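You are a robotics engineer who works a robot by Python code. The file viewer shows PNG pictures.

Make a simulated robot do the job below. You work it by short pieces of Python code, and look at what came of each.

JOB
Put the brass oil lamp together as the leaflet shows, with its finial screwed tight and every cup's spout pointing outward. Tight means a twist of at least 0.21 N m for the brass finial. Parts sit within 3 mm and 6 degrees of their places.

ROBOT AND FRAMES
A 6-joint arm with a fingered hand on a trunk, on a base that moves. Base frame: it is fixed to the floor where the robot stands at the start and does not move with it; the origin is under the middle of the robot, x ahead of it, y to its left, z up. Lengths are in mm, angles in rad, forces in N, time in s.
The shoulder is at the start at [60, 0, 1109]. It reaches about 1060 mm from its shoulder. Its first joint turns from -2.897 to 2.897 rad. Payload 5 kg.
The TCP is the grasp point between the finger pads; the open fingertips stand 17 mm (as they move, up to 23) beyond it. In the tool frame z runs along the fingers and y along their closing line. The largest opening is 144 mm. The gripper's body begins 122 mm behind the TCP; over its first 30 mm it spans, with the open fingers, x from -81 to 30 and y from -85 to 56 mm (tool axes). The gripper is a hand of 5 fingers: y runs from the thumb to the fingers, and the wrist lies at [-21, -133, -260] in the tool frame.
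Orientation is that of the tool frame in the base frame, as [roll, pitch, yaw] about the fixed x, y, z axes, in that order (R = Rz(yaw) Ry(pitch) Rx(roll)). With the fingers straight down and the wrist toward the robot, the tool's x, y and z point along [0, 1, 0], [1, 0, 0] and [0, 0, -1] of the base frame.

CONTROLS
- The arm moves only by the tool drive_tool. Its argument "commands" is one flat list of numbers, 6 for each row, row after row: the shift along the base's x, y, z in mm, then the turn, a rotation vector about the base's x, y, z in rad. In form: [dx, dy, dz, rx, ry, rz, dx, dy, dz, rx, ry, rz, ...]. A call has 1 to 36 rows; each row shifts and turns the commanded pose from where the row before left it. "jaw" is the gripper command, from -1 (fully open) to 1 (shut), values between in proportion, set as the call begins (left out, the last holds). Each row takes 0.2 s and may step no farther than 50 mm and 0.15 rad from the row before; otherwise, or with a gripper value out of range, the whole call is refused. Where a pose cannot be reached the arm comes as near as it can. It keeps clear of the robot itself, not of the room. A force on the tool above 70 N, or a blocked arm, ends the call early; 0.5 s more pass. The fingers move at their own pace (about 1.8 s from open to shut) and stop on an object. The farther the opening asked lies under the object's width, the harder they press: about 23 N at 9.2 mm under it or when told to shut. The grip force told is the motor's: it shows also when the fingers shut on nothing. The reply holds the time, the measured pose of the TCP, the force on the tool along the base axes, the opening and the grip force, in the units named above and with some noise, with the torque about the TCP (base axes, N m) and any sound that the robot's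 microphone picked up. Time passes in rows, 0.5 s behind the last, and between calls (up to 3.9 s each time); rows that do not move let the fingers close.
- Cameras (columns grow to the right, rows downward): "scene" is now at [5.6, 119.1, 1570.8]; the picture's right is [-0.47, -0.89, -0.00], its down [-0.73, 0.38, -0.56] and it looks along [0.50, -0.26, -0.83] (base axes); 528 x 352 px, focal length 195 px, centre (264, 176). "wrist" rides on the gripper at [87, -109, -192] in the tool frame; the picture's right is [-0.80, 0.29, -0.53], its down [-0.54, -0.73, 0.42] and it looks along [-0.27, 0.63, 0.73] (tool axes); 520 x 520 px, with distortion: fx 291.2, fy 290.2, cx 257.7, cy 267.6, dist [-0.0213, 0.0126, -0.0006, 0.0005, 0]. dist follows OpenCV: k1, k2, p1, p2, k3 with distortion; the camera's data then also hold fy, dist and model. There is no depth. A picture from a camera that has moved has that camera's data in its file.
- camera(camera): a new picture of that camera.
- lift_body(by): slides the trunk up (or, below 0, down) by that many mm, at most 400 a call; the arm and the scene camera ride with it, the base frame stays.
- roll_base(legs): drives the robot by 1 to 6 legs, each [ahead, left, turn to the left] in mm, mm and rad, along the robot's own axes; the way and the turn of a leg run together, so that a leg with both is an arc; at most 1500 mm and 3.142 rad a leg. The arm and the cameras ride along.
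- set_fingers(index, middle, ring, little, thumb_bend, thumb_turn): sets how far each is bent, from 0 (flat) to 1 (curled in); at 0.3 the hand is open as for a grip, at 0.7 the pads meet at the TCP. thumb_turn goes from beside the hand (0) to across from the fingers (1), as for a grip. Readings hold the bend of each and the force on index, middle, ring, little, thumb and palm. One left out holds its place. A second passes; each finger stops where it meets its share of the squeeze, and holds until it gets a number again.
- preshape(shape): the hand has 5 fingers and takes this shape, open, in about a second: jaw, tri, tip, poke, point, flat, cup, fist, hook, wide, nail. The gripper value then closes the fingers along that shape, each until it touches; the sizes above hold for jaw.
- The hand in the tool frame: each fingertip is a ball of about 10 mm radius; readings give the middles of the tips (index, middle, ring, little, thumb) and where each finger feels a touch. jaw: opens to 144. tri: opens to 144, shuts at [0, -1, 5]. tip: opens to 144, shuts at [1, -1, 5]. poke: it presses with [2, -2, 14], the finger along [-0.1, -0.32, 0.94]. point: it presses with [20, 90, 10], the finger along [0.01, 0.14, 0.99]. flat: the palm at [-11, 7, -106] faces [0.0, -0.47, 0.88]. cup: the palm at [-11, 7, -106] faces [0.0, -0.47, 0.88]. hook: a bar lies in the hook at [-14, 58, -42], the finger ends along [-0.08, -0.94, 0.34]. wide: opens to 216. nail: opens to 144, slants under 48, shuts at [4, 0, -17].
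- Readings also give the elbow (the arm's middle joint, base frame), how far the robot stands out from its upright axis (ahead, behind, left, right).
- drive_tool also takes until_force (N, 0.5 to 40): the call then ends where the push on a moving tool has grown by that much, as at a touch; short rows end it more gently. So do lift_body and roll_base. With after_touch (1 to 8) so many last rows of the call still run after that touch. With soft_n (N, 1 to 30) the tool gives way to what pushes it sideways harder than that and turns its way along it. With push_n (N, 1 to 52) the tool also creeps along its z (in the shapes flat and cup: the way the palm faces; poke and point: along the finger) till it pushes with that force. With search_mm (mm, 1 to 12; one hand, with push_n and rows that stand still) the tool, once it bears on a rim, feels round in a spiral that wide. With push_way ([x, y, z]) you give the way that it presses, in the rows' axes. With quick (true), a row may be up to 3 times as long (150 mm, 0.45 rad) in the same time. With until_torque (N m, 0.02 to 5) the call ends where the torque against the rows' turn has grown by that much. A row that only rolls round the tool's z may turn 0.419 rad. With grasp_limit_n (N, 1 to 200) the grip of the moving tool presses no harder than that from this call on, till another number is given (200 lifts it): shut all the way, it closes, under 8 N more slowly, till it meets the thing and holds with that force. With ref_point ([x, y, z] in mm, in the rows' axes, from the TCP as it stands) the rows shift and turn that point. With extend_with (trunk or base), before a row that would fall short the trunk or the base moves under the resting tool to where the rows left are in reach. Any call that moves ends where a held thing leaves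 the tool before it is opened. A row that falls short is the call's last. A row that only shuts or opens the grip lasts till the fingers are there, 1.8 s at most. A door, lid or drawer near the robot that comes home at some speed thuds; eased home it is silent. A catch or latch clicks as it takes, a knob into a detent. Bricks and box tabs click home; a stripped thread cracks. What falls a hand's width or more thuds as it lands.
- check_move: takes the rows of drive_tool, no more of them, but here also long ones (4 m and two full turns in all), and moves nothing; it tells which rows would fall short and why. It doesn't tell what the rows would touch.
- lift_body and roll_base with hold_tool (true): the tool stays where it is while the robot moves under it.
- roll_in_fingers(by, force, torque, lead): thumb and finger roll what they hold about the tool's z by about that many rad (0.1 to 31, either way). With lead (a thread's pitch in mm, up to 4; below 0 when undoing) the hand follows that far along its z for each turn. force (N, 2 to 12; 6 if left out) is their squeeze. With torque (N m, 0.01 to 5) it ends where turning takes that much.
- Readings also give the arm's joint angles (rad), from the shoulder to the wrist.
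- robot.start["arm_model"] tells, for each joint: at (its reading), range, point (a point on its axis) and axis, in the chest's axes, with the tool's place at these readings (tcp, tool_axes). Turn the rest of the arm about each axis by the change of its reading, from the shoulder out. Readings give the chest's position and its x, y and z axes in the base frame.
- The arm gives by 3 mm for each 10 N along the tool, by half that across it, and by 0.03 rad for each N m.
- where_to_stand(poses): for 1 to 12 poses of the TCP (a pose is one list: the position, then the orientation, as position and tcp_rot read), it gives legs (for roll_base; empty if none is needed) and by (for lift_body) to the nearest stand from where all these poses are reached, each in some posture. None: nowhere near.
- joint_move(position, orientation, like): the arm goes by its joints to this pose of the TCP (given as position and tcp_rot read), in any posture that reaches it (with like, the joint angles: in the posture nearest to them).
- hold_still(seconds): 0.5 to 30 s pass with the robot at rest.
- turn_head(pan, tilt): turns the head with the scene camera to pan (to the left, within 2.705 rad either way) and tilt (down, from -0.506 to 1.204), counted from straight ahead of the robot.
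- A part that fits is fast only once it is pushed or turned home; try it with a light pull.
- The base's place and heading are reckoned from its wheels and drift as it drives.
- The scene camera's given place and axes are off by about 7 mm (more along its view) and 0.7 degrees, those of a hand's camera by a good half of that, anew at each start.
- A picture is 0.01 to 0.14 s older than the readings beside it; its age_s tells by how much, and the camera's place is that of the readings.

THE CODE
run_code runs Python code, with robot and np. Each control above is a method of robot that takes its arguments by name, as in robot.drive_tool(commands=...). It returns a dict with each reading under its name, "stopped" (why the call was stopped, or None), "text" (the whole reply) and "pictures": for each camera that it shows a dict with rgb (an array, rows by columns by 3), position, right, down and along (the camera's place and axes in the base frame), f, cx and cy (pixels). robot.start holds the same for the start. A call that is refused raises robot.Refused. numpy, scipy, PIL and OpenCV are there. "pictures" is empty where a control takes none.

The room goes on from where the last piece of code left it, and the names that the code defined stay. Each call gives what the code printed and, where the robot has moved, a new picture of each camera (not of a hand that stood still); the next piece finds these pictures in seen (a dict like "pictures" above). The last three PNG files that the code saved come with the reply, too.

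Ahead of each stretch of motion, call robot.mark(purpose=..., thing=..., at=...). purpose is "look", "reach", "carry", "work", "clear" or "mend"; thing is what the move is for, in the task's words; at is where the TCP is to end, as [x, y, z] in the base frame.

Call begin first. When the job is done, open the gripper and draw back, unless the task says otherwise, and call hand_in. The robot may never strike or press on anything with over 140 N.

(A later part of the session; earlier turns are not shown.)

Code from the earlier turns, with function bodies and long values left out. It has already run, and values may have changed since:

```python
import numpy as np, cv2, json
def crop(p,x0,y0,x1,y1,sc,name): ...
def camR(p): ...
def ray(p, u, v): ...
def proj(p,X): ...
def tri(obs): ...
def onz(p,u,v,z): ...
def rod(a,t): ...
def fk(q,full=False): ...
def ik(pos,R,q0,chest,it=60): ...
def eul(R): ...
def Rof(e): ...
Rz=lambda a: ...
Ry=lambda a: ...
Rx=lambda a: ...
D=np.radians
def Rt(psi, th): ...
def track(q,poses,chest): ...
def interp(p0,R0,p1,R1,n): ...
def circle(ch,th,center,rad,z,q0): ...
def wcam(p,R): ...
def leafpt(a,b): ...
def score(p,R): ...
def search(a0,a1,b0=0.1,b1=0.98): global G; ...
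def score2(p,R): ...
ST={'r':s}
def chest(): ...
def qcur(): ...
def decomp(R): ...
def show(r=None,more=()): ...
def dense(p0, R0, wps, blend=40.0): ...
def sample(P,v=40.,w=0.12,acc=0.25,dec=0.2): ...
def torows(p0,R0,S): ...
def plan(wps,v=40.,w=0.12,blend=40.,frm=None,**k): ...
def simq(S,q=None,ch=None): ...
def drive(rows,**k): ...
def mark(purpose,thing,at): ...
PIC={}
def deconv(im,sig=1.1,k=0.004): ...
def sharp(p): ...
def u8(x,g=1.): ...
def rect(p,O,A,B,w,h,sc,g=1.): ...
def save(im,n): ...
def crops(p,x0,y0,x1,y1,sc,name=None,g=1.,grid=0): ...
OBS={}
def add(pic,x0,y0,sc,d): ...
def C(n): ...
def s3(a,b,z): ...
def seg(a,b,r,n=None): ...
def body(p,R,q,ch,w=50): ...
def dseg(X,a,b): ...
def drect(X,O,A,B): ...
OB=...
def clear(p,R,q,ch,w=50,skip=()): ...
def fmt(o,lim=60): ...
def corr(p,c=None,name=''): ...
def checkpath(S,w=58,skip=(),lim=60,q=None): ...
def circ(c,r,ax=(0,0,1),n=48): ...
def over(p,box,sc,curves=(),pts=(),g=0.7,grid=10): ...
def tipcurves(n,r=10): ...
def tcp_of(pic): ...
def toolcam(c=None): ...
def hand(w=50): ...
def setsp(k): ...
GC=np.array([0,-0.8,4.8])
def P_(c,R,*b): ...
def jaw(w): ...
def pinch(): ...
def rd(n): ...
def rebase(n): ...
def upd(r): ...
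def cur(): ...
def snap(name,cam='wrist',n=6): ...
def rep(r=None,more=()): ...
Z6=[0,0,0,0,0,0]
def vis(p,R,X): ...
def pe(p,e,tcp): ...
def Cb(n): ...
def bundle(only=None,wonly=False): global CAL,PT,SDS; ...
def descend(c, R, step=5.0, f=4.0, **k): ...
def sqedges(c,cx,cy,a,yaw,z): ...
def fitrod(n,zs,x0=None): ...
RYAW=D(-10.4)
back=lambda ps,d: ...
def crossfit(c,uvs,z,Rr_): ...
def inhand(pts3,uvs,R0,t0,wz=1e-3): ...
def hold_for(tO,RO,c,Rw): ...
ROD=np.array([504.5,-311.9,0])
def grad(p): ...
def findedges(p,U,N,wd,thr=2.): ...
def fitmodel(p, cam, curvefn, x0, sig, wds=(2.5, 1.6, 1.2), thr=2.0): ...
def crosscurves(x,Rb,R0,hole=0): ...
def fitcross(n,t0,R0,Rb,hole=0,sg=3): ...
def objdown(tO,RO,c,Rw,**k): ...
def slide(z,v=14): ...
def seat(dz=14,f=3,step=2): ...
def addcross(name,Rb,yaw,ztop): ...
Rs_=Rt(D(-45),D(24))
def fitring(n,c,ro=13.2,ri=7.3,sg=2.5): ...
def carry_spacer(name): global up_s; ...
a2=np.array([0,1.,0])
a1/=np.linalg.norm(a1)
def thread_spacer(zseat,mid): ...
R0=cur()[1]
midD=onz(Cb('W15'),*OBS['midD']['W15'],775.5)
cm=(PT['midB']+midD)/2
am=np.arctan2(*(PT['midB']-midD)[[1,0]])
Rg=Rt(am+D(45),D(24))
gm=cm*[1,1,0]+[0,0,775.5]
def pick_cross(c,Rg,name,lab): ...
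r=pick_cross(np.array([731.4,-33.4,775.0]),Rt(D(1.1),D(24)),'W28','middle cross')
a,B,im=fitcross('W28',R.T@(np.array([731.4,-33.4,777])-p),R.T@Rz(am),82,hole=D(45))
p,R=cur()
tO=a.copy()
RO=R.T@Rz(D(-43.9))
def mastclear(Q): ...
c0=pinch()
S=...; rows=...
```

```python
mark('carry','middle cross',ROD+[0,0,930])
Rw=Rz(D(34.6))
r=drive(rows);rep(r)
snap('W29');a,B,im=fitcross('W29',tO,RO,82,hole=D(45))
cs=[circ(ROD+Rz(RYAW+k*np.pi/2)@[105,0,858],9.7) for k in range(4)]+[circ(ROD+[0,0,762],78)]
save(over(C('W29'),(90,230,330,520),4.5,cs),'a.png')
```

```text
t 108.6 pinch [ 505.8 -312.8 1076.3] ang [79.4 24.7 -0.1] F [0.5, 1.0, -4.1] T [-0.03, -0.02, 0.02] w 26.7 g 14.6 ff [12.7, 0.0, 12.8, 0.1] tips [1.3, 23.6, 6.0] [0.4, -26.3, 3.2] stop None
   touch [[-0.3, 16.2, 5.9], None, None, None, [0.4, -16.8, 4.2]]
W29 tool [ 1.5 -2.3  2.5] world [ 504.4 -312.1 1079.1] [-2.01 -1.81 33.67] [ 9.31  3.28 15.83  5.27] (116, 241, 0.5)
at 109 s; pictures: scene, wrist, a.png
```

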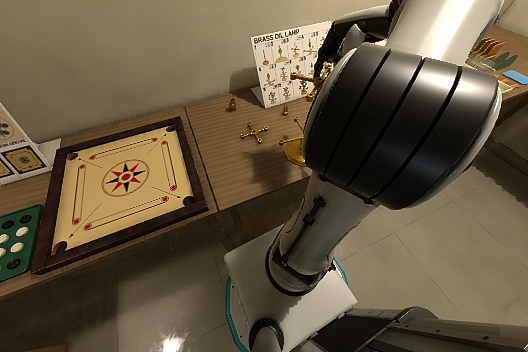

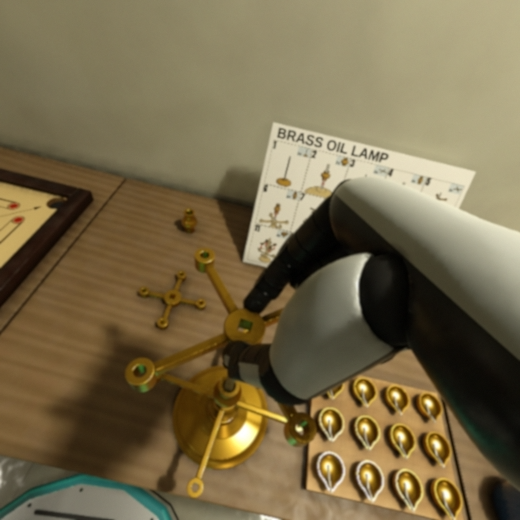

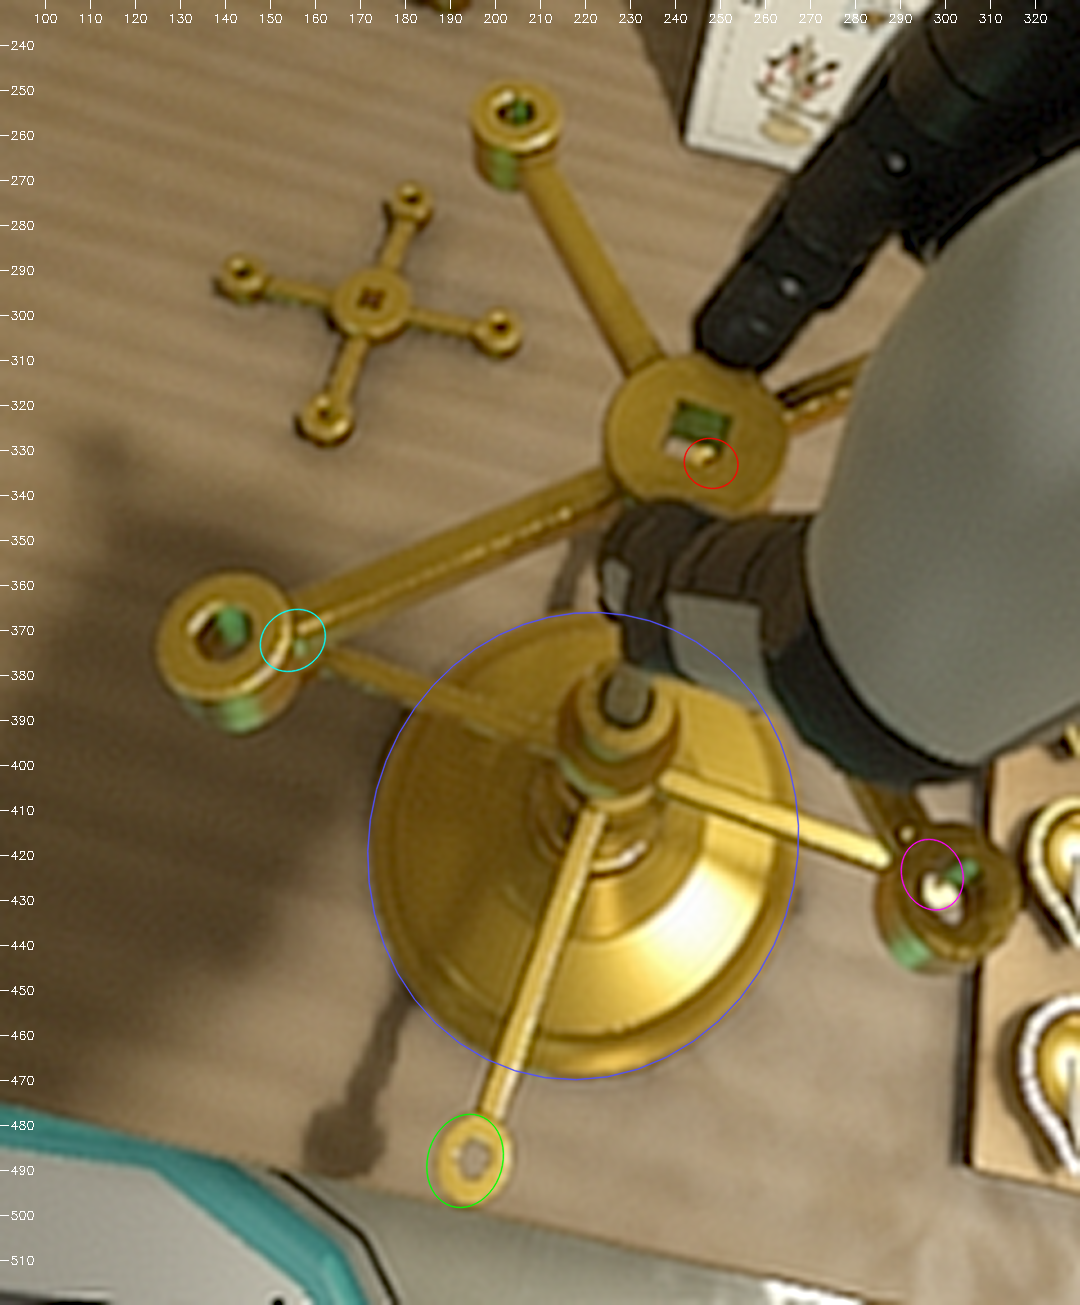

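```python
t1_,R1_=inhand([[0,0,0],[82,0,0],[0,82,0],[-82,0,0]],np.array([(245,326.3),(204.8,256),(140.5,371),(300.8,428.5)]),RO,tO)
print(t1_,np.degrees(eul(cur()[1]@R1_)))
a,B,im=fitcross('W29',t1_,R1_,82,hole=D(45),sg=1.5);save(im,'a.png')
pt,Rtg=hold_for(a,B,ROD+[0,0,1046],Rw);print(decomp(Rtg))
```

```text
res [-0.2  0.6  0.6 -0.3 -0.3  0.2  0.1 -0.5]
[ 0.601 -1.313  5.286] [-0.833  1.683 34.811]
W29 tool [ 0.9 -1.2  4.8] world [ 505.6 -311.9 1076.7] [-0.96  1.84 35.06] [ 9.78  4.11 16.47  5.43] (151, 241, 0.39)
[79.173 26.682 -0.758]
at 109 s; pictures: a.png
```

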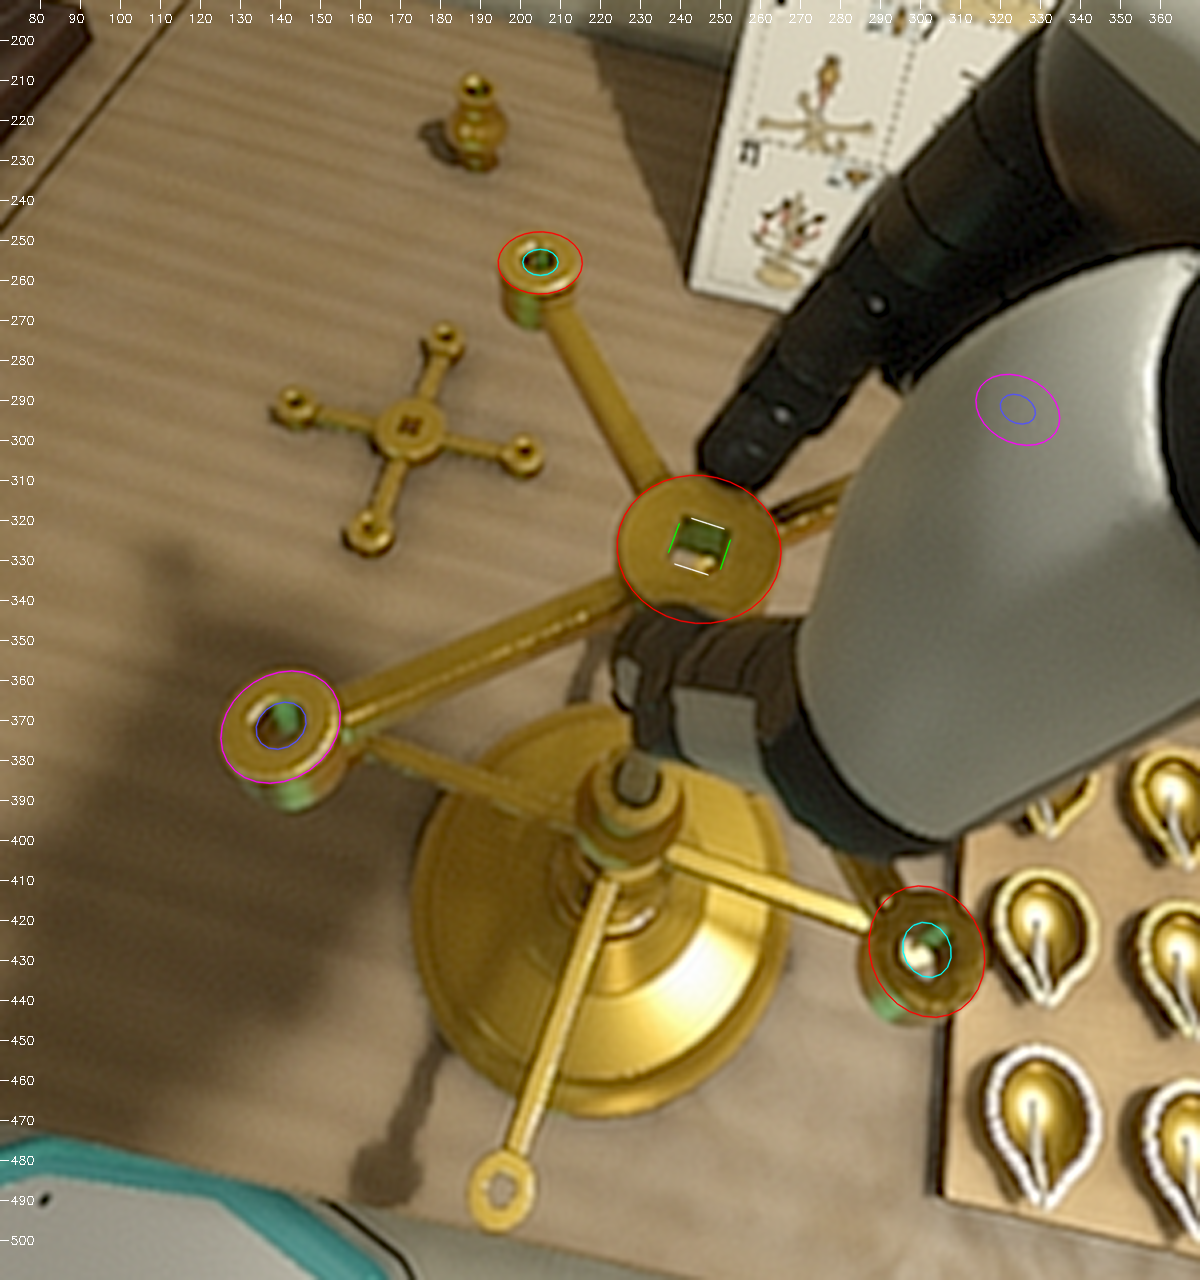

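```python
tO,RO=a.copy(),B.copy()
r=objdown(tO,RO,ROD+[0,0,1044],Rw,f=3,step=4,m=2);rep(r)
snap('W30');a,B,im=fitcross('W30',tO,RO,82,hole=D(45),sg=1.5)
save(over(C('W30'),(205,285,285,365),12,[circ(ROD+[0,0,1052],3.3),circ(ROD+[0,0,1044],4)]),'a.png')
```

```text
t 111.6 pinch [ 505.1 -312.7 1046.7] ang [79.1 26.2 -0.7] F [-0.3, -1.6, -2.9] T [0.0, -0.02, 0.02] w 25.8 g 14.1 ff [12.8, 0.0, 12.3, 0.1] tips [0.8, 22.1, 6.0] [0.4, -26.3, 3.2] stop None
   touch [[0.8, 14.9, 5.9], None, None, None, [-0.6, -17.1, 3.6]]
W30 tool [ 0.8 -1.4  4.9] world [ 504.6 -311.8 1046.9] [-0.93  1.43 34.09] [ 9.65  4.15 16.63  5.27] (159, 241, 0.47)
at 112 s; pictures: scene, wrist, a.png
```

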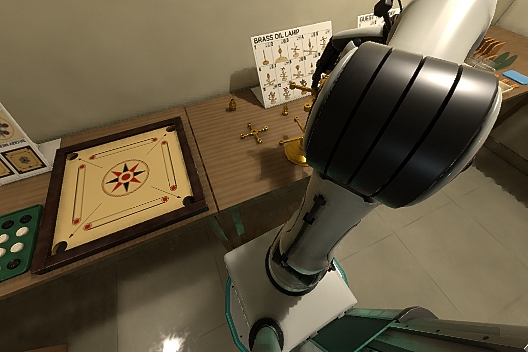

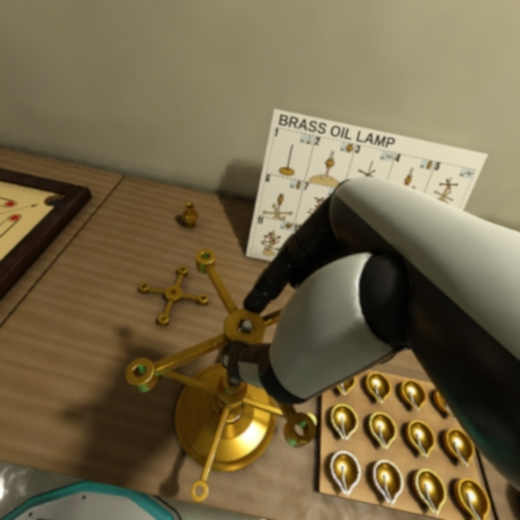

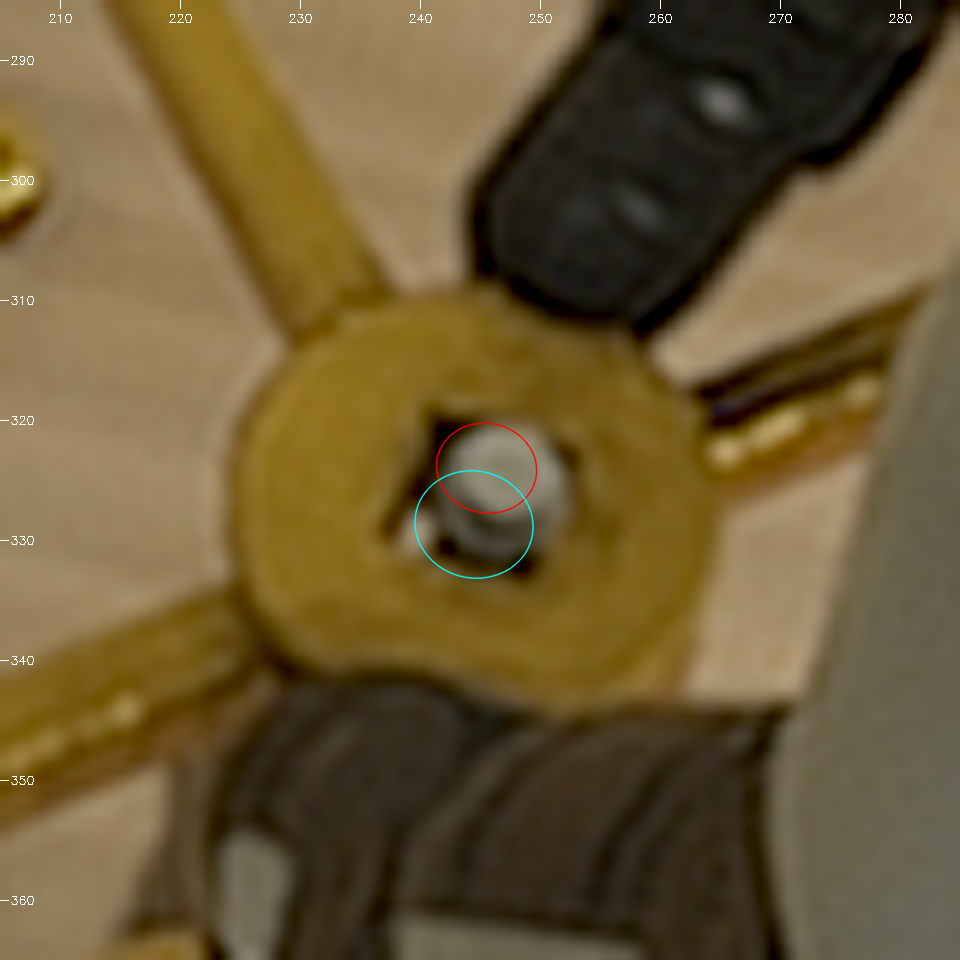

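```python
c0=pinch();R0=Rz(D(0.4))@cur()[1]
r=descend(c0*[1,1,0]+[-0.1,-1.2,998],R0,f=4,step=4);rep(r)
if not r['stopped'] and np.hypot(*r['wrist_force'][:2])<4:
    r=slide(938);rep(r)
    if np.hypot(*r['wrist_force'][:2])<5 and r['wrist_force'][2]<0 and not r['stopped']:
        r=seat(16,f=4);rep(r)
snap('W31');a,B,im=fitcross('W31',tO,RO,82,hole=D(45),sg=1.5);save(im,'a.png')
```

```text
t 114.6 pinch [ 505.7 -314.5  996.9] ang [79.6 26.2 -0.5] F [-0.6, -0.1, -3.3] T [-0.04, 0.01, 0.02] w 25.7 g 14.1 ff [12.7, 0.0, 12.6, 0.0] tips [0.9, 23.5, 5.4] [0.4, -26.3, 3.2] stop None
   touch [[0.6, 15.3, 5.7], None, None, None, [1.3, -17.1, 3.2]]
t 116.5 pinch [ 504.2 -314.2  937.5] ang [79.6 26.2 -0.7] F [-0.1, -0.3, -4.4] T [0.02, 0.01, 0.0] w 25.6 g 13.9 ff [12.6, 0.1, 12.6, 0.1] tips [0.9, 22.0, 6.1] [0.7, -25.7, 4.2] stop None
   touch [[0.7, 15.2, 6.0], None, None, None, [0.4, -17.5, 4.1]]
t 118.2 pinch [ 505.2 -312.7  931.5] ang [79.6 26.1 -0.7] F [-0.1, -0.9, -2.8] T [-0.04, 0.01, -0.01] w 25.6 g 14.0 ff [13.1, 0.1, 12.7, 0.0] tips [0.9, 22.0, 6.1] [0.7, -25.7, 4.2] stop stopped in row 6: the force on the tool changed by as much as was asked; the commanded pose now lies on the row's line, as far along as the tool got
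   touch [[0.7, 15.3, 6.1], None, None, None, [0.8, -17.7, 4.3]]
   stopped in row 6 the force on the tool changed by as much as was asked; the commanded pose now lies on the row's line, as far along as the tool got
W31 tool [ 0.8 -1.4  5.2] world [ 504.7 -311.7  931.4] [-0.05  0.22 34.39] [ 9.46  3.99 16.46  5.29] (161, 241, 0.43)
at 118 s; pictures: scene, wrist, a.png
```

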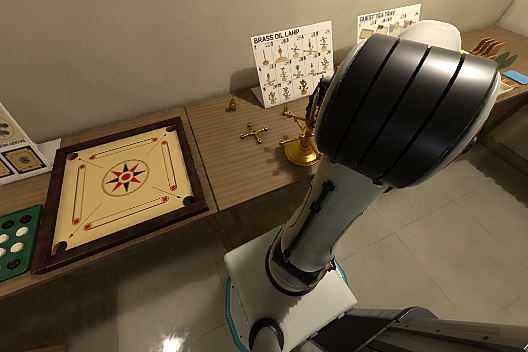

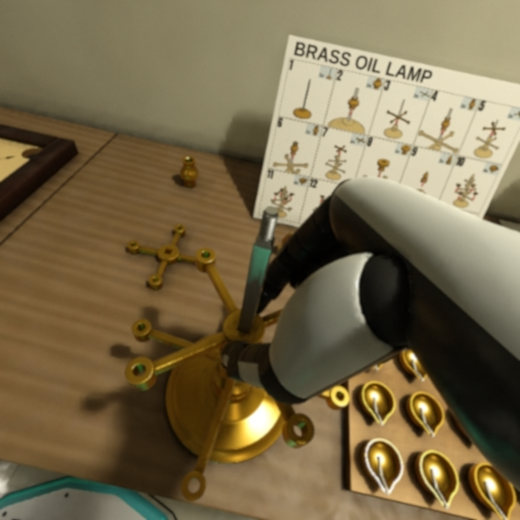

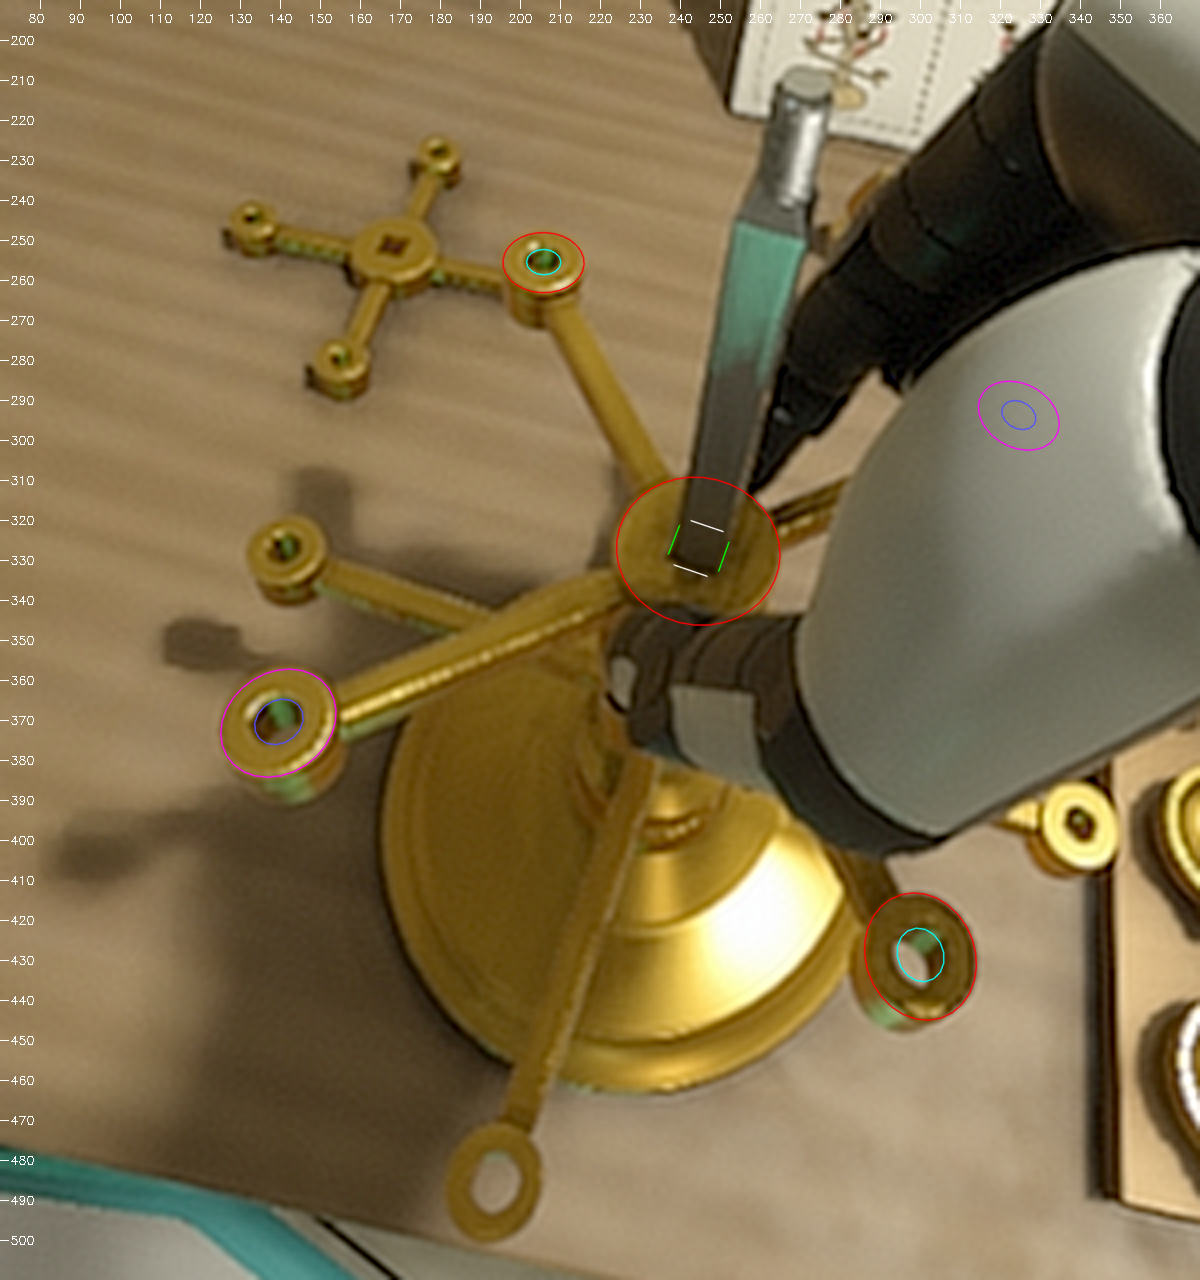

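```python
addcross('mid',82,RYAW+D(45),930)
c0=pinch();R0=cur()[1]
mark('clear','middle cross',c0+back(D(80),50)+[0,0,60])
r=drive([[0,0,-1.8,0,0,0]]+[Z6]*3,jaw=jaw(52));rep(r)
Rp=Rt(D(0),D(24));gs=PT['sp1']-[0,0,28]
rows,S=plan([P_(c0+[0,0,34]+back(D(80),8),R0,15),P_(c0+back(D(80),55)+[0,0,75],R0,30),P_([630,-350,1010],Rt(D(68),D(24)),70),P_([820,-200,930],Rt(D(15),D(24)),70),P_(gs+[-8,-3,75],Rp,20),P_(gs+[0,0,55],Rp)],v=42);Q,E,m=checkpath(S,54);print(mastclear(Q).min())
```

```text
t 119.4 pinch [ 505.8 -314.2  929.2] ang [79.6 26.2 -0.7] F [0.3, 0.2, 0.1] T [0.0, 0.0, 0.03] w 48.9 g 0.0 ff [0.0, 0.1, 0.0, 0.1] tips [0.0, 35.9, 6.2] [0.1, -37.9, 4.2] stop None
   mean force [-0.03, -0.44, 0.7]
rows 19 ikerr 0.0 q end [-0.02  0.59  1.39 -1.14  1.13  1.86] min|q6| 0.59 q4 1.39 1.97 maxdq 0.44 clear {'rod': 17, 'sp1': 25, 'stack': 26, 'mid': 12}
106.90941255788891
at 119 s; pictures: scene, wrist
```

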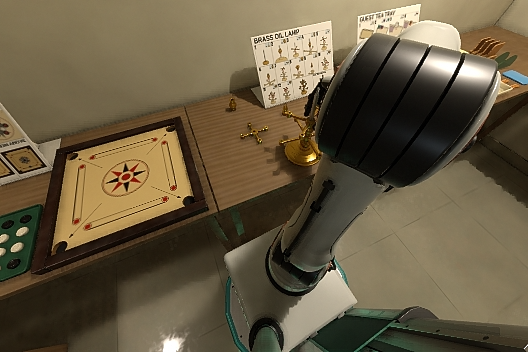

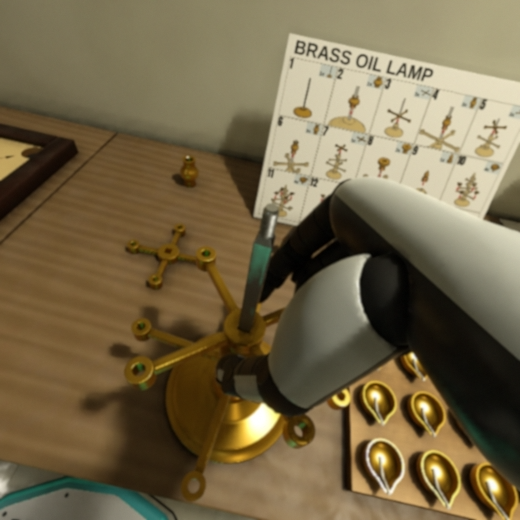

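```python
mark('reach','second tall spacer',gs)
rows,S=plan([P_(c0+[0,0,34]+back(D(80),8),R0,15),P_(c0+back(D(80),60)+[0,0,78],R0,30),P_([630,-355,1020],Rt(D(66),D(24)),70),P_([820,-200,940],Rt(D(15),D(24)),70),P_(gs+[-8,-3,75],Rp,20),P_(gs+[0,0,55],Rp)],v=38,w=0.09);Q,E,m=checkpath(S,54)
r=drive(rows);rep(r)
snap('W32')
t=fitring('W32',PT['sp1']);assert np.linalg.norm(t-PT['sp1'])<3
gs=0.7*t+0.3*PT['sp1']-[0,0,28]
rows,S=plan([P_(gs+[0,0,30],Rp,12),P_(gs,Rp)],v=14,dec=0.15);Q,E,m=checkpath(S,54,skip=('sp1','sp1:b'))
r=drive(rows);rep(r);print(gs)
d=gs-pinch()
r=drive([np.r_[d*0.6,0,0,0] if np.linalg.norm(d)>1.5 else Z6]+[Z6]*5,jaw=1,grasp_limit_n=12);rep(r)
snap('W33')
save(over(C('W33'),(190,260,310,390),8,[circ(t,13.3),circ(t-[0,0,28],18),circ(t,7.3)]),'a.png')
```

```text
rows 23 ikerr 0.0 q end [-0.02  0.59  1.39 -1.14  1.13  1.86] min|q6| 0.62 q4 1.39 1.97 maxdq 0.32 clear {'rod': 17, 'sp1': 25, 'stack': 25, 'mid': 11}
t 125.0 pinch [ 899.5 -159.6  843.6] ang [ 0.2 23.9  0.1] F [-0.6, -0.4, -0.8] T [0.01, -0.03, 0.0] w 53.9 g 0.0 ff [0.0, 0.0, 0.1, 0.0] tips [1.4, 35.5, 4.8] [-0.3, -36.7, 4.6] stop None
W32 ring [ 900.6  -160.28   12.95    7.7 ] (39, 62, 0.34)
rows 9 ikerr 0.0 q end [-0.02  0.64  1.45 -1.18  1.04  1.99] min|q6| 1.04 q4 1.41 1.45 maxdq 0.03 clear {'table': 18}
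t 127.1 pinch [ 901.9 -160.3  789.8] ang [-0.1 23.9  0. ] F [0.0, -0.3, 0.4] T [0.0, -0.01, 0.01] w 53.9 g 0.0 ff [0.0, 0.0, 0.0, 0.0] tips [1.4, 35.5, 4.8] [-0.3, -36.7, 4.6] stop None
[ 900.939 -159.83   789.166]
t 129.8 pinch [ 901.9 -160.2  789.5] ang [-0.1 23.9  0. ] F [0.5, -0.7, 0.1] T [0.02, 0.0, 0.0] w 32.3 g 12.3 ff [9.4, 0.0, 9.3, 0.0] tips [0.0, 22.2, 4.9] [-0.3, -26.8, 4.9] stop None
   mean force [0.0, 0.06, 0.23]
   touch [[-1.1, 15.8, 5.2], None, None, None, [0.8, -19.5, 4.7]]
at 130 s; pictures: scene, wrist, a.png
```

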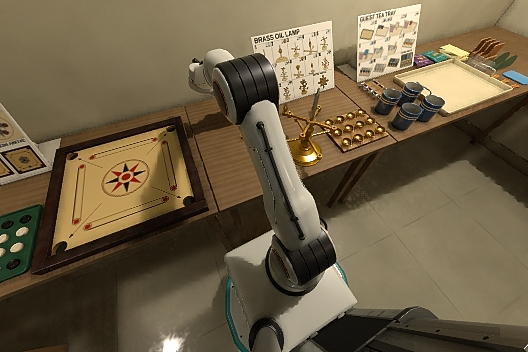

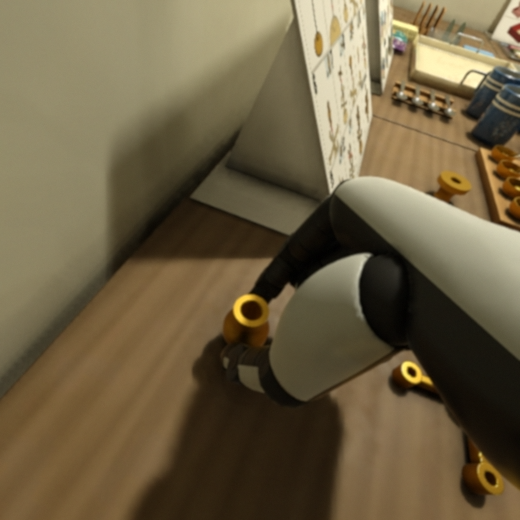

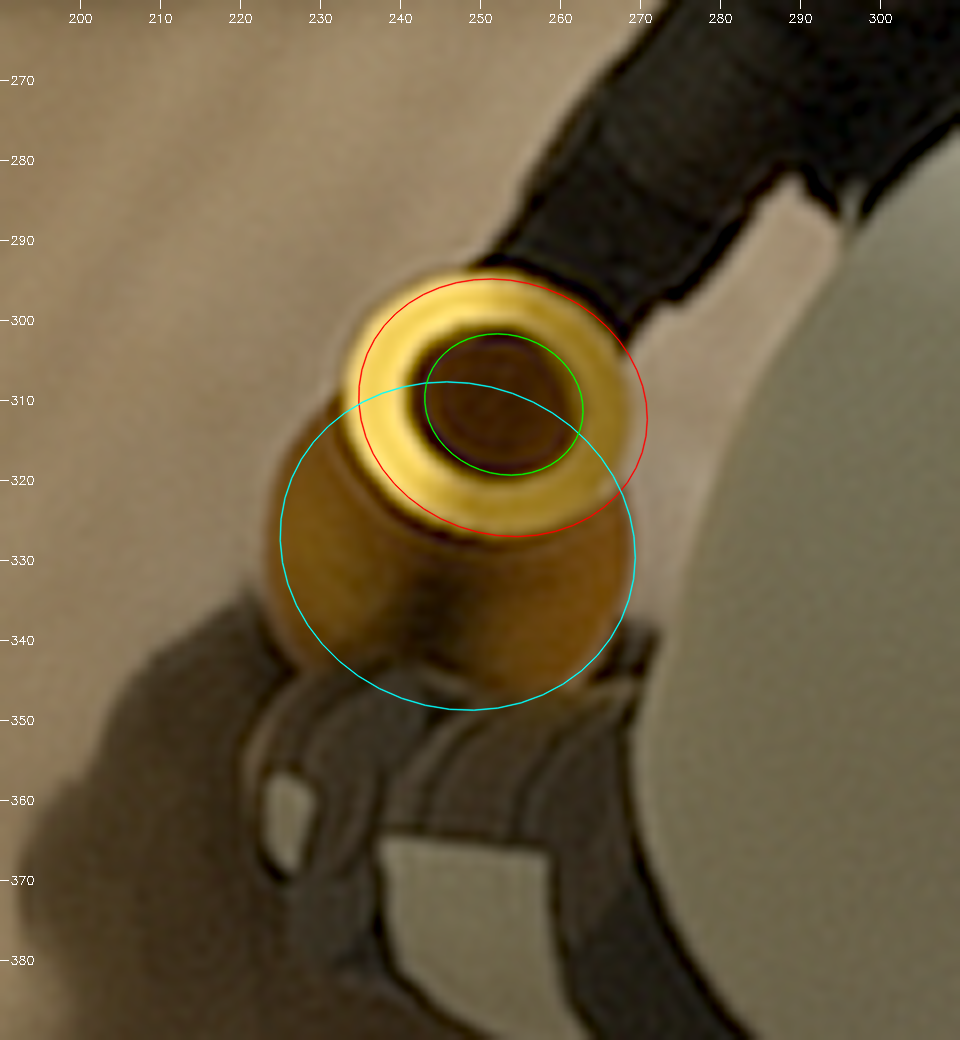

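```python
OB.pop('sp1');OB.pop('sp1:b')
mark('carry','second tall spacer',ROD+[0,0,962])
c0=pinch();p,R=cur();up_s=R.T@[0,0,1.]
rows,S=plan([P_(c0+[0,0,60],Rp,40),P_([630,-262,1105],Rs_,90),P_(ROD+[0,0,1104],Rs_,14),P_(ROD+[0,0,1091],Rs_)],v=42,acc=0.2,dec=0.15);Q,E,m=checkpath(S,36);print(mastclear(Q).min())
assert min(m.values())>8
r=drive(rows);rep(r);snap('W34')
tt=np.array([x for x in r['touch'] if x is not None]);mid=tt.mean(0);tc=toolcam()
x,st=fitmodel(PIC['W34'],tc,lambda x:[circ(mid+up_s*28+a1*x[0]+a2*x[1],x[2],up_s,36),circ(mid+up_s*28+a1*x[0]+a2*x[1],x[3],up_s,24)],[0,0,13.2,7.4],np.array([3,3,.5,.5]))
print('contact mid',mid,'top ring offset',x.round(2),st)
assert np.abs(x[:2]).max()<2
thread_spacer(958.5,mid)
snap('W35')
```

```text
rows 19 ikerr 0.0 q end [ 0.25 -0.24  1.8  -1.39  1.96  1.59] min|q6| 1.05 q4 1.41 1.8 maxdq 0.12 clear {'rod': 36, 'table': 26}
37.6991894547153
t 134.5 pinch [ 504.3 -311.2 1092.1] ang [-44.7  24.2  -0.1] F [0.1, 0.2, -2.9] T [-0.01, -0.01, -0.04] w 30.8 g 12.2 ff [9.8, 0.0, 9.7, 0.0] tips [0.0, 22.2, 4.9] [-0.3, -26.8, 4.9] stop None
   touch [[-0.1, 16.0, 5.2], None, None, None, [1.3, -18.6, 3.3]]
contact mid [ 0.6  -1.3   4.25] top ring offset [-0.13  0.13 13.37  7.48] (55, 62, 0.17)
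t 138.2 pinch [ 504.4 -311.2 1007.9] ang [-45.2  24.1   0.1] F [-0.5, 0.1, -1.7] T [0.0, 0.01, 0.01] w 30.6 g 12.2 ff [10.1, 0.0, 9.7, 0.1] tips [0.0, 22.2, 4.9] [-0.3, -26.8, 4.9] stop None
   touch [[-0.2, 15.0, 4.7], None, None, None, [1.7, -17.9, 4.1]]
t 139.9 pinch [ 504.8 -311.2  964.7] ang [-45.2  24.1   0.1] F [-0.8, -1.2, -2.6] T [-0.05, 0.04, -0.01] w 30.8 g 12.0 ff [10.1, 0.0, 9.3, 0.0] tips [0.0, 22.2, 4.9] [-0.3, -26.8, 4.9] stop None
   touch [[-1.0, 15.7, 5.4], None, None, None, [1.4, -18.3, 3.9]]
t 141.4 pinch [ 505.  -312.1  961.8] ang [-45.3  24.1   0.1] F [-1.3, -0.1, -0.9] T [-0.02, 0.01, 0.01] w 30.7 g 11.9 ff [10.7, 0.1, 9.8, 0.0] tips [0.0, 22.2, 4.9] [-0.3, -26.8, 4.9] stop stopped in row 5: the force on the tool changed by as much as was asked; the commanded pose now lies on the row's line, as far along as the tool got
   touch [[-1.6, 16.0, 4.9], None, None, None, [1.2, -18.1, 4.2]]
   stopped in row 5 the force on the tool changed by as much as was asked; the commanded pose now lies on the row's line, as far along as the tool got
at 141 s; pictures: scene, wrist
```

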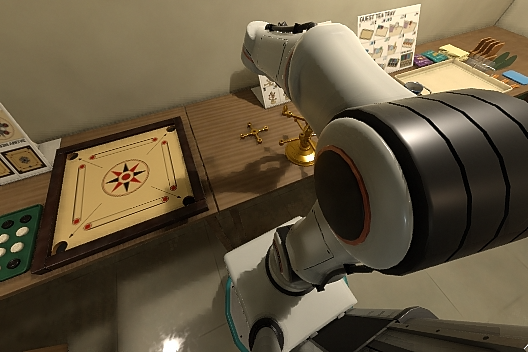

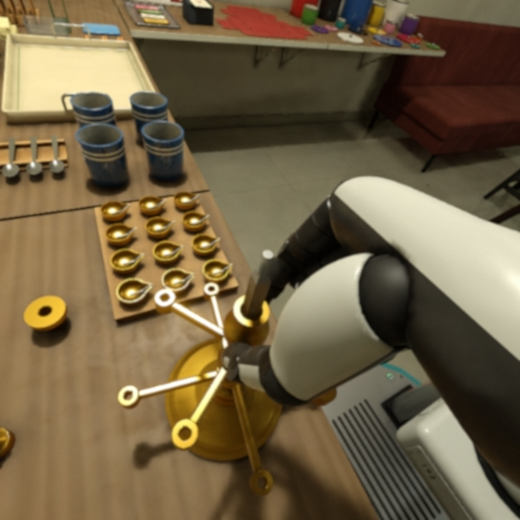

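```python
OB['stack']=(ROD+[0,0,815],ROD+[0,0,970],18)
c0=pinch();R0=cur()[1]
mark('clear','second tall spacer',c0+back(D(-45),55)+[0,0,30])
r=drive([[0,0,-0.8,0,0,0]]+[Z6]*3,jaw=jaw(52));rep(r)
cs_=np.mean([PT[k] for k in('small','smallA','smallB','smallC','smallD')],0);asm=np.arctan2(*(PT['smallA']-PT['smallC'])[[1,0]]);print(cs_,np.degrees(asm))
Rg=Rt(asm-D(45),D(12));gm=cs_*[1,1,0]+[0,0,774.2]
rows,S=plan([P_(c0+back(D(-45),70)+[0,0,30],R0,40),P_([560,-165,985],Rt(D(-46),D(20)),70),P_(gm+[-10,0,90],Rg,35),P_(gm+[0,0,36],Rg)],v=42);Q,E,m=checkpath(S,52);print(mastclear(Q).min())
assert min(v for k,v in m.items() if k!='stack')>12
mark('reach','small cross',gm)
r=drive(rows);rep(r)
snap('W36');p,R=cur()
a,B,im=fitcross('W36',R.T@(cs_+[0,0,1]-p),R.T@Rz(asm),58.3);save(im,'a.png')
```

```text
t 143.1 pinch [ 504.  -311.1  960.9] ang [-45.3  24.1   0.1] F [-0.2, 0.1, 0.2] T [0.0, -0.02, 0.02] w 53.7 g 0.1 ff [0.0, 0.0, 0.0, 0.0] tips [0.3, 35.3, 5.5] [-0.1, -38.0, 3.7] stop None
   mean force [0.03, 0.14, 0.15]
[ 696.999 -175.975  775.106] -2.304237178267422
rows 14 ikerr 0.0 q end [-0.02  0.5   1.55 -1.13  1.83  2.06] min|q6| 1.67 q4 1.54 2.16 maxdq 0.12 clear {'rod': 19, 'stack': 8, 'mid': 27, 'table': 39}
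36.013848034579986
t 146.4 pinch [ 697.6 -176.   810.3] ang [-47.4  11.9  -0. ] F [-1.3, -0.1, -0.5] T [0.01, 0.01, 0.0] w 53.7 g 0.1 ff [0.0, 0.0, 0.0, 0.0] tips [0.3, 35.3, 5.5] [-0.1, -38.0, 3.7] stop None
W36 tool [-7.  -1.1 38.6] world [ 697.8 -175.9  775.8] [-0.17 -1.17 -2.13] [ 9.46  3.56 16.67  4.88] (140, 241, 0.35)
at 146 s; pictures: scene, wrist, a.png
```

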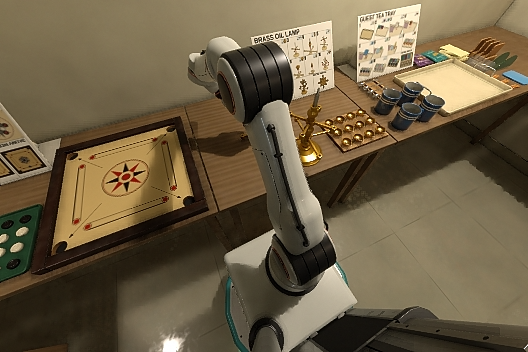

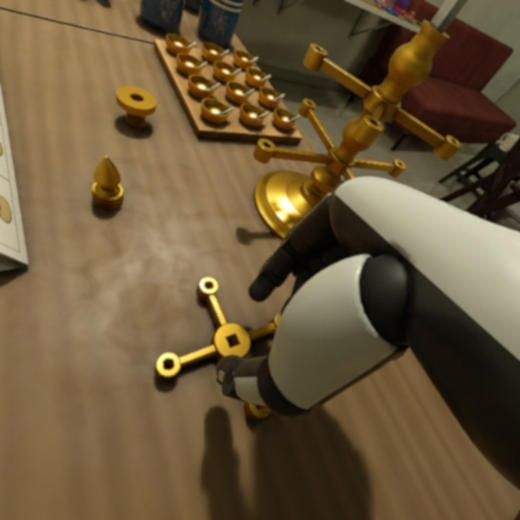

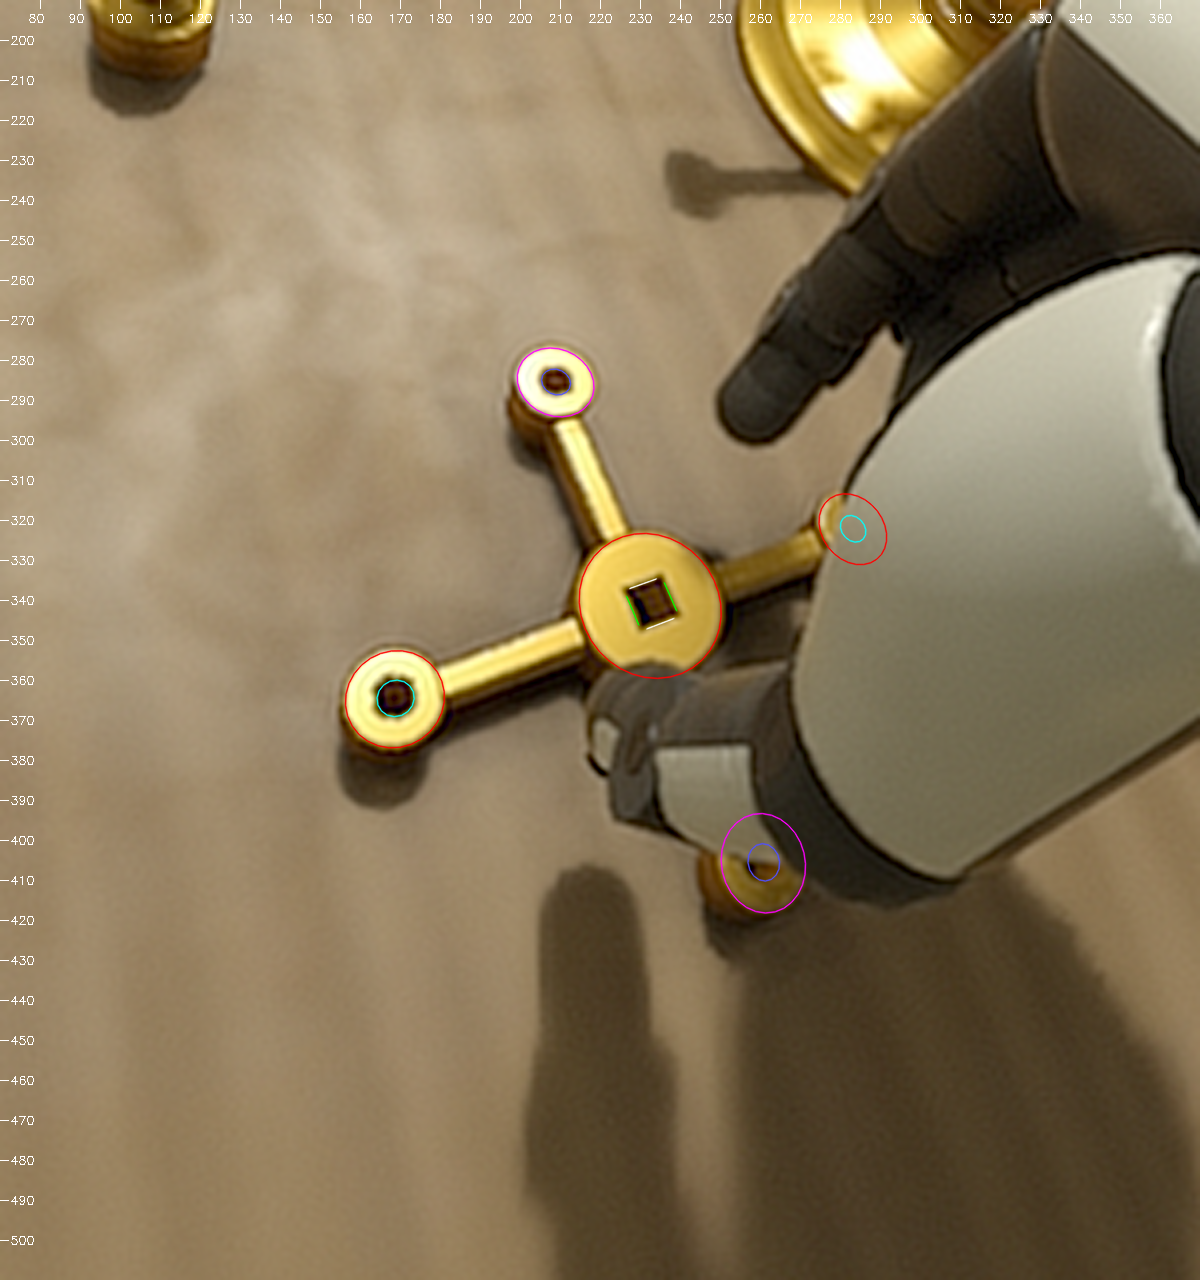

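```python
r=pick_cross(np.array([697.5,-175.9,773.6]),Rt(D(-47.2),D(12)),'W37','small cross')
p,R=cur();a,B,im=fitcross('W37',R.T@(np.array([697.6,-175.9,776.5])-p),R.T@Rz(asm),58.3)
tO=a.copy();RO=R.T@Rz(eul(R@B)[2]);c0=pinch()
assert r['grip_force']>8 and np.linalg.norm(tO-GC)<6
Rw=Rz(RYAW);pt,Rtg=hold_for(tO,RO,ROD+[0,0,1080],Rw);print(decomp(Rtg))
rows,S=plan([P_(c0+[0,0,120],R,60),P_([640,-215,1098],Rtg,70),(pt+[0,0,14],Rtg,12),(pt,Rtg)],v=34,w=0.1,acc=0.15,dec=0.12);Q,E,m=checkpath(S,34);print(mastclear(Q).min())
mark('carry','small cross',ROD+[0,0,1003])
r=drive(rows);rep(r)
snap('W38');a,B,im=fitcross('W38',tO,RO,58.3,sg=2);save(im,'a.png')
```

```text
t 149.0 pinch [ 696.2 -177.   773.9] ang [-47.2  12.1   0.1] F [-0.3, 0.4, 1.4] T [0.02, 0.0, -0.03] w 53.9 g 0.1 ff [0.0, 0.0, 1.0, 0.0] tips [0.3, 35.3, 5.5] [-0.5, -37.2, 3.4] stop stopped in row 9: the force on the tool changed by as much as was asked; the commanded pose now lies on the row's line, as far along as the tool got
   touch [None, None, None, None, [-8.4, -39.4, 16.2]]
   stopped in row 9 the force on the tool changed by as much as was asked; the commanded pose now lies on the row's line, as far along as the tool got
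t 151.9 pinch [ 696.  -177.   773.8] ang [-47.3  12.1   0.1] F [0.9, 0.3, 0.4] T [0.07, -0.04, -0.03] w 31.2 g 6.6 ff [5.5, 0.1, 7.3, 0.0] tips [-0.1, 23.8, 5.5] [-0.1, -27.2, 3.7] stop None
   mean force [0.73, 0.13, 1.31]
   touch [[0.6, 15.9, 4.7], None, None, None, [-0.4, -20.4, 6.6]]
W37 tool [ 0.4 -1.1  1.3] world [ 695.9 -176.5  777.3] [ 0.39 -0.33 -2.35] [ 9.38  3.67 16.81  4.92] (138, 241, 0.29)
Traceback (most recent call last):
  File "code62", line 5, in <module>
    assert r['grip_force']>8 and np.linalg.norm(tO-GC)<6
           ^^^^^^^^^^^^^^^^^^^^^^^^^^^^^^^^^^^^^^^^^^^^^
AssertionError
at 152 s; pictures: scene, wrist
```

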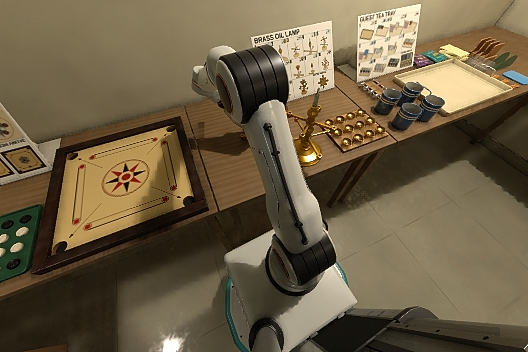

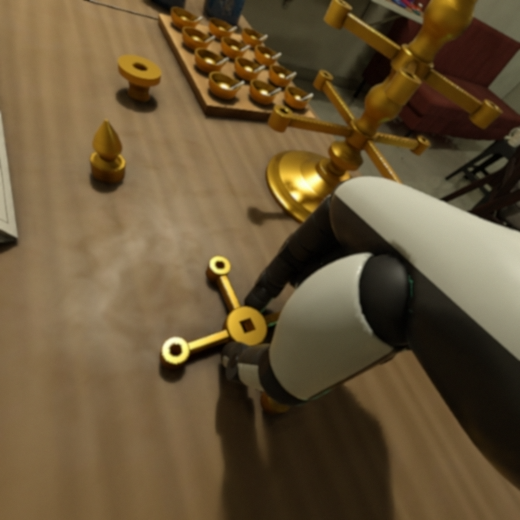

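```python
mark('carry','small cross',ROD+[0,0,1003])
r=drive([[0,0,1.2,0,0,0],Z6,Z6]);rep(r)
assert r['grip_force']>10
snap('W37');p,R=cur();a,B,im=fitcross('W37',tO,RO,58.3)
tO=a.copy();RO=R.T@Rz(eul(R@B)[2]);c0=pinch()
Rw=Rz(RYAW);pt,Rtg=hold_for(tO,RO,ROD+[0,0,1080],Rw);print(decomp(Rtg))
rows,S=plan([P_(c0+[0,0,120],R,60),P_([640,-215,1098],Rtg,70),(pt+[0,0,14],Rtg,12),(pt,Rtg)],v=34,w=0.1,acc=0.15,dec=0.12);Q,E,m=checkpath(S,34);print(mastclear(Q).min())
assert min(m.values())>3
r=drive(rows);rep(r)
snap('W38');a,B,im=fitcross('W38',tO,RO,58.3,sg=2);save(im,'a.png')
```

```text
t 152.9 pinch [ 697.2 -176.9  773.2] ang [-47.2  12.1   0. ] F [-0.3, -0.5, -1.9] T [-0.03, -0.04, -0.02] w 29.4 g 10.4 ff [8.4, 0.0, 8.2, 0.0] tips [0.8, 23.9, 5.8] [-0.2, -25.9, 4.4] stop None
   mean force [-0.11, 0.23, -2.18]
   touch [[0.2, 16.6, 6.0], None, None, None, [0.8, -16.8, 3.8]]
W37 tool [ 0.1 -0.9  1.4] world [ 696.8 -176.3  776.6] [ 0.52 -0.74 -1.68] [ 9.35  3.67 16.8   4.9 ] (139, 241, 0.31)
[-55.874  12.147   0.034]
rows 22 ikerr 0.0 q end [ 0.31 -0.03  1.58 -1.48  2.31  1.37] min|q6| 1.75 q4 1.19 1.58 maxdq 0.14 clear {'rod': 23, 'table': 6}
96.87259555416699
t 157.6 pinch [ 504.7 -313.6 1077.2] ang [-55.7  12.    0.1] F [-0.6, -0.3, -3.6] T [-0.01, 0.02, -0.05] w 29.2 g 14.2 ff [12.8, 0.0, 12.6, 0.0] tips [1.1, 23.7, 6.2] [0.4, -25.7, 4.0] stop None
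   touch [[1.6, 17.3, 4.9], None, None, None, [2.2, -17.2, 4.2]]
W38 tool [ 0.7 -0.   3.3] world [ 504.3 -314.3 1078.8] [ -0.28   0.04 -11.63] [ 9.25  3.57 16.54  5.18] (112, 241, 0.37)
at 158 s; pictures: scene, wrist, a.png
```

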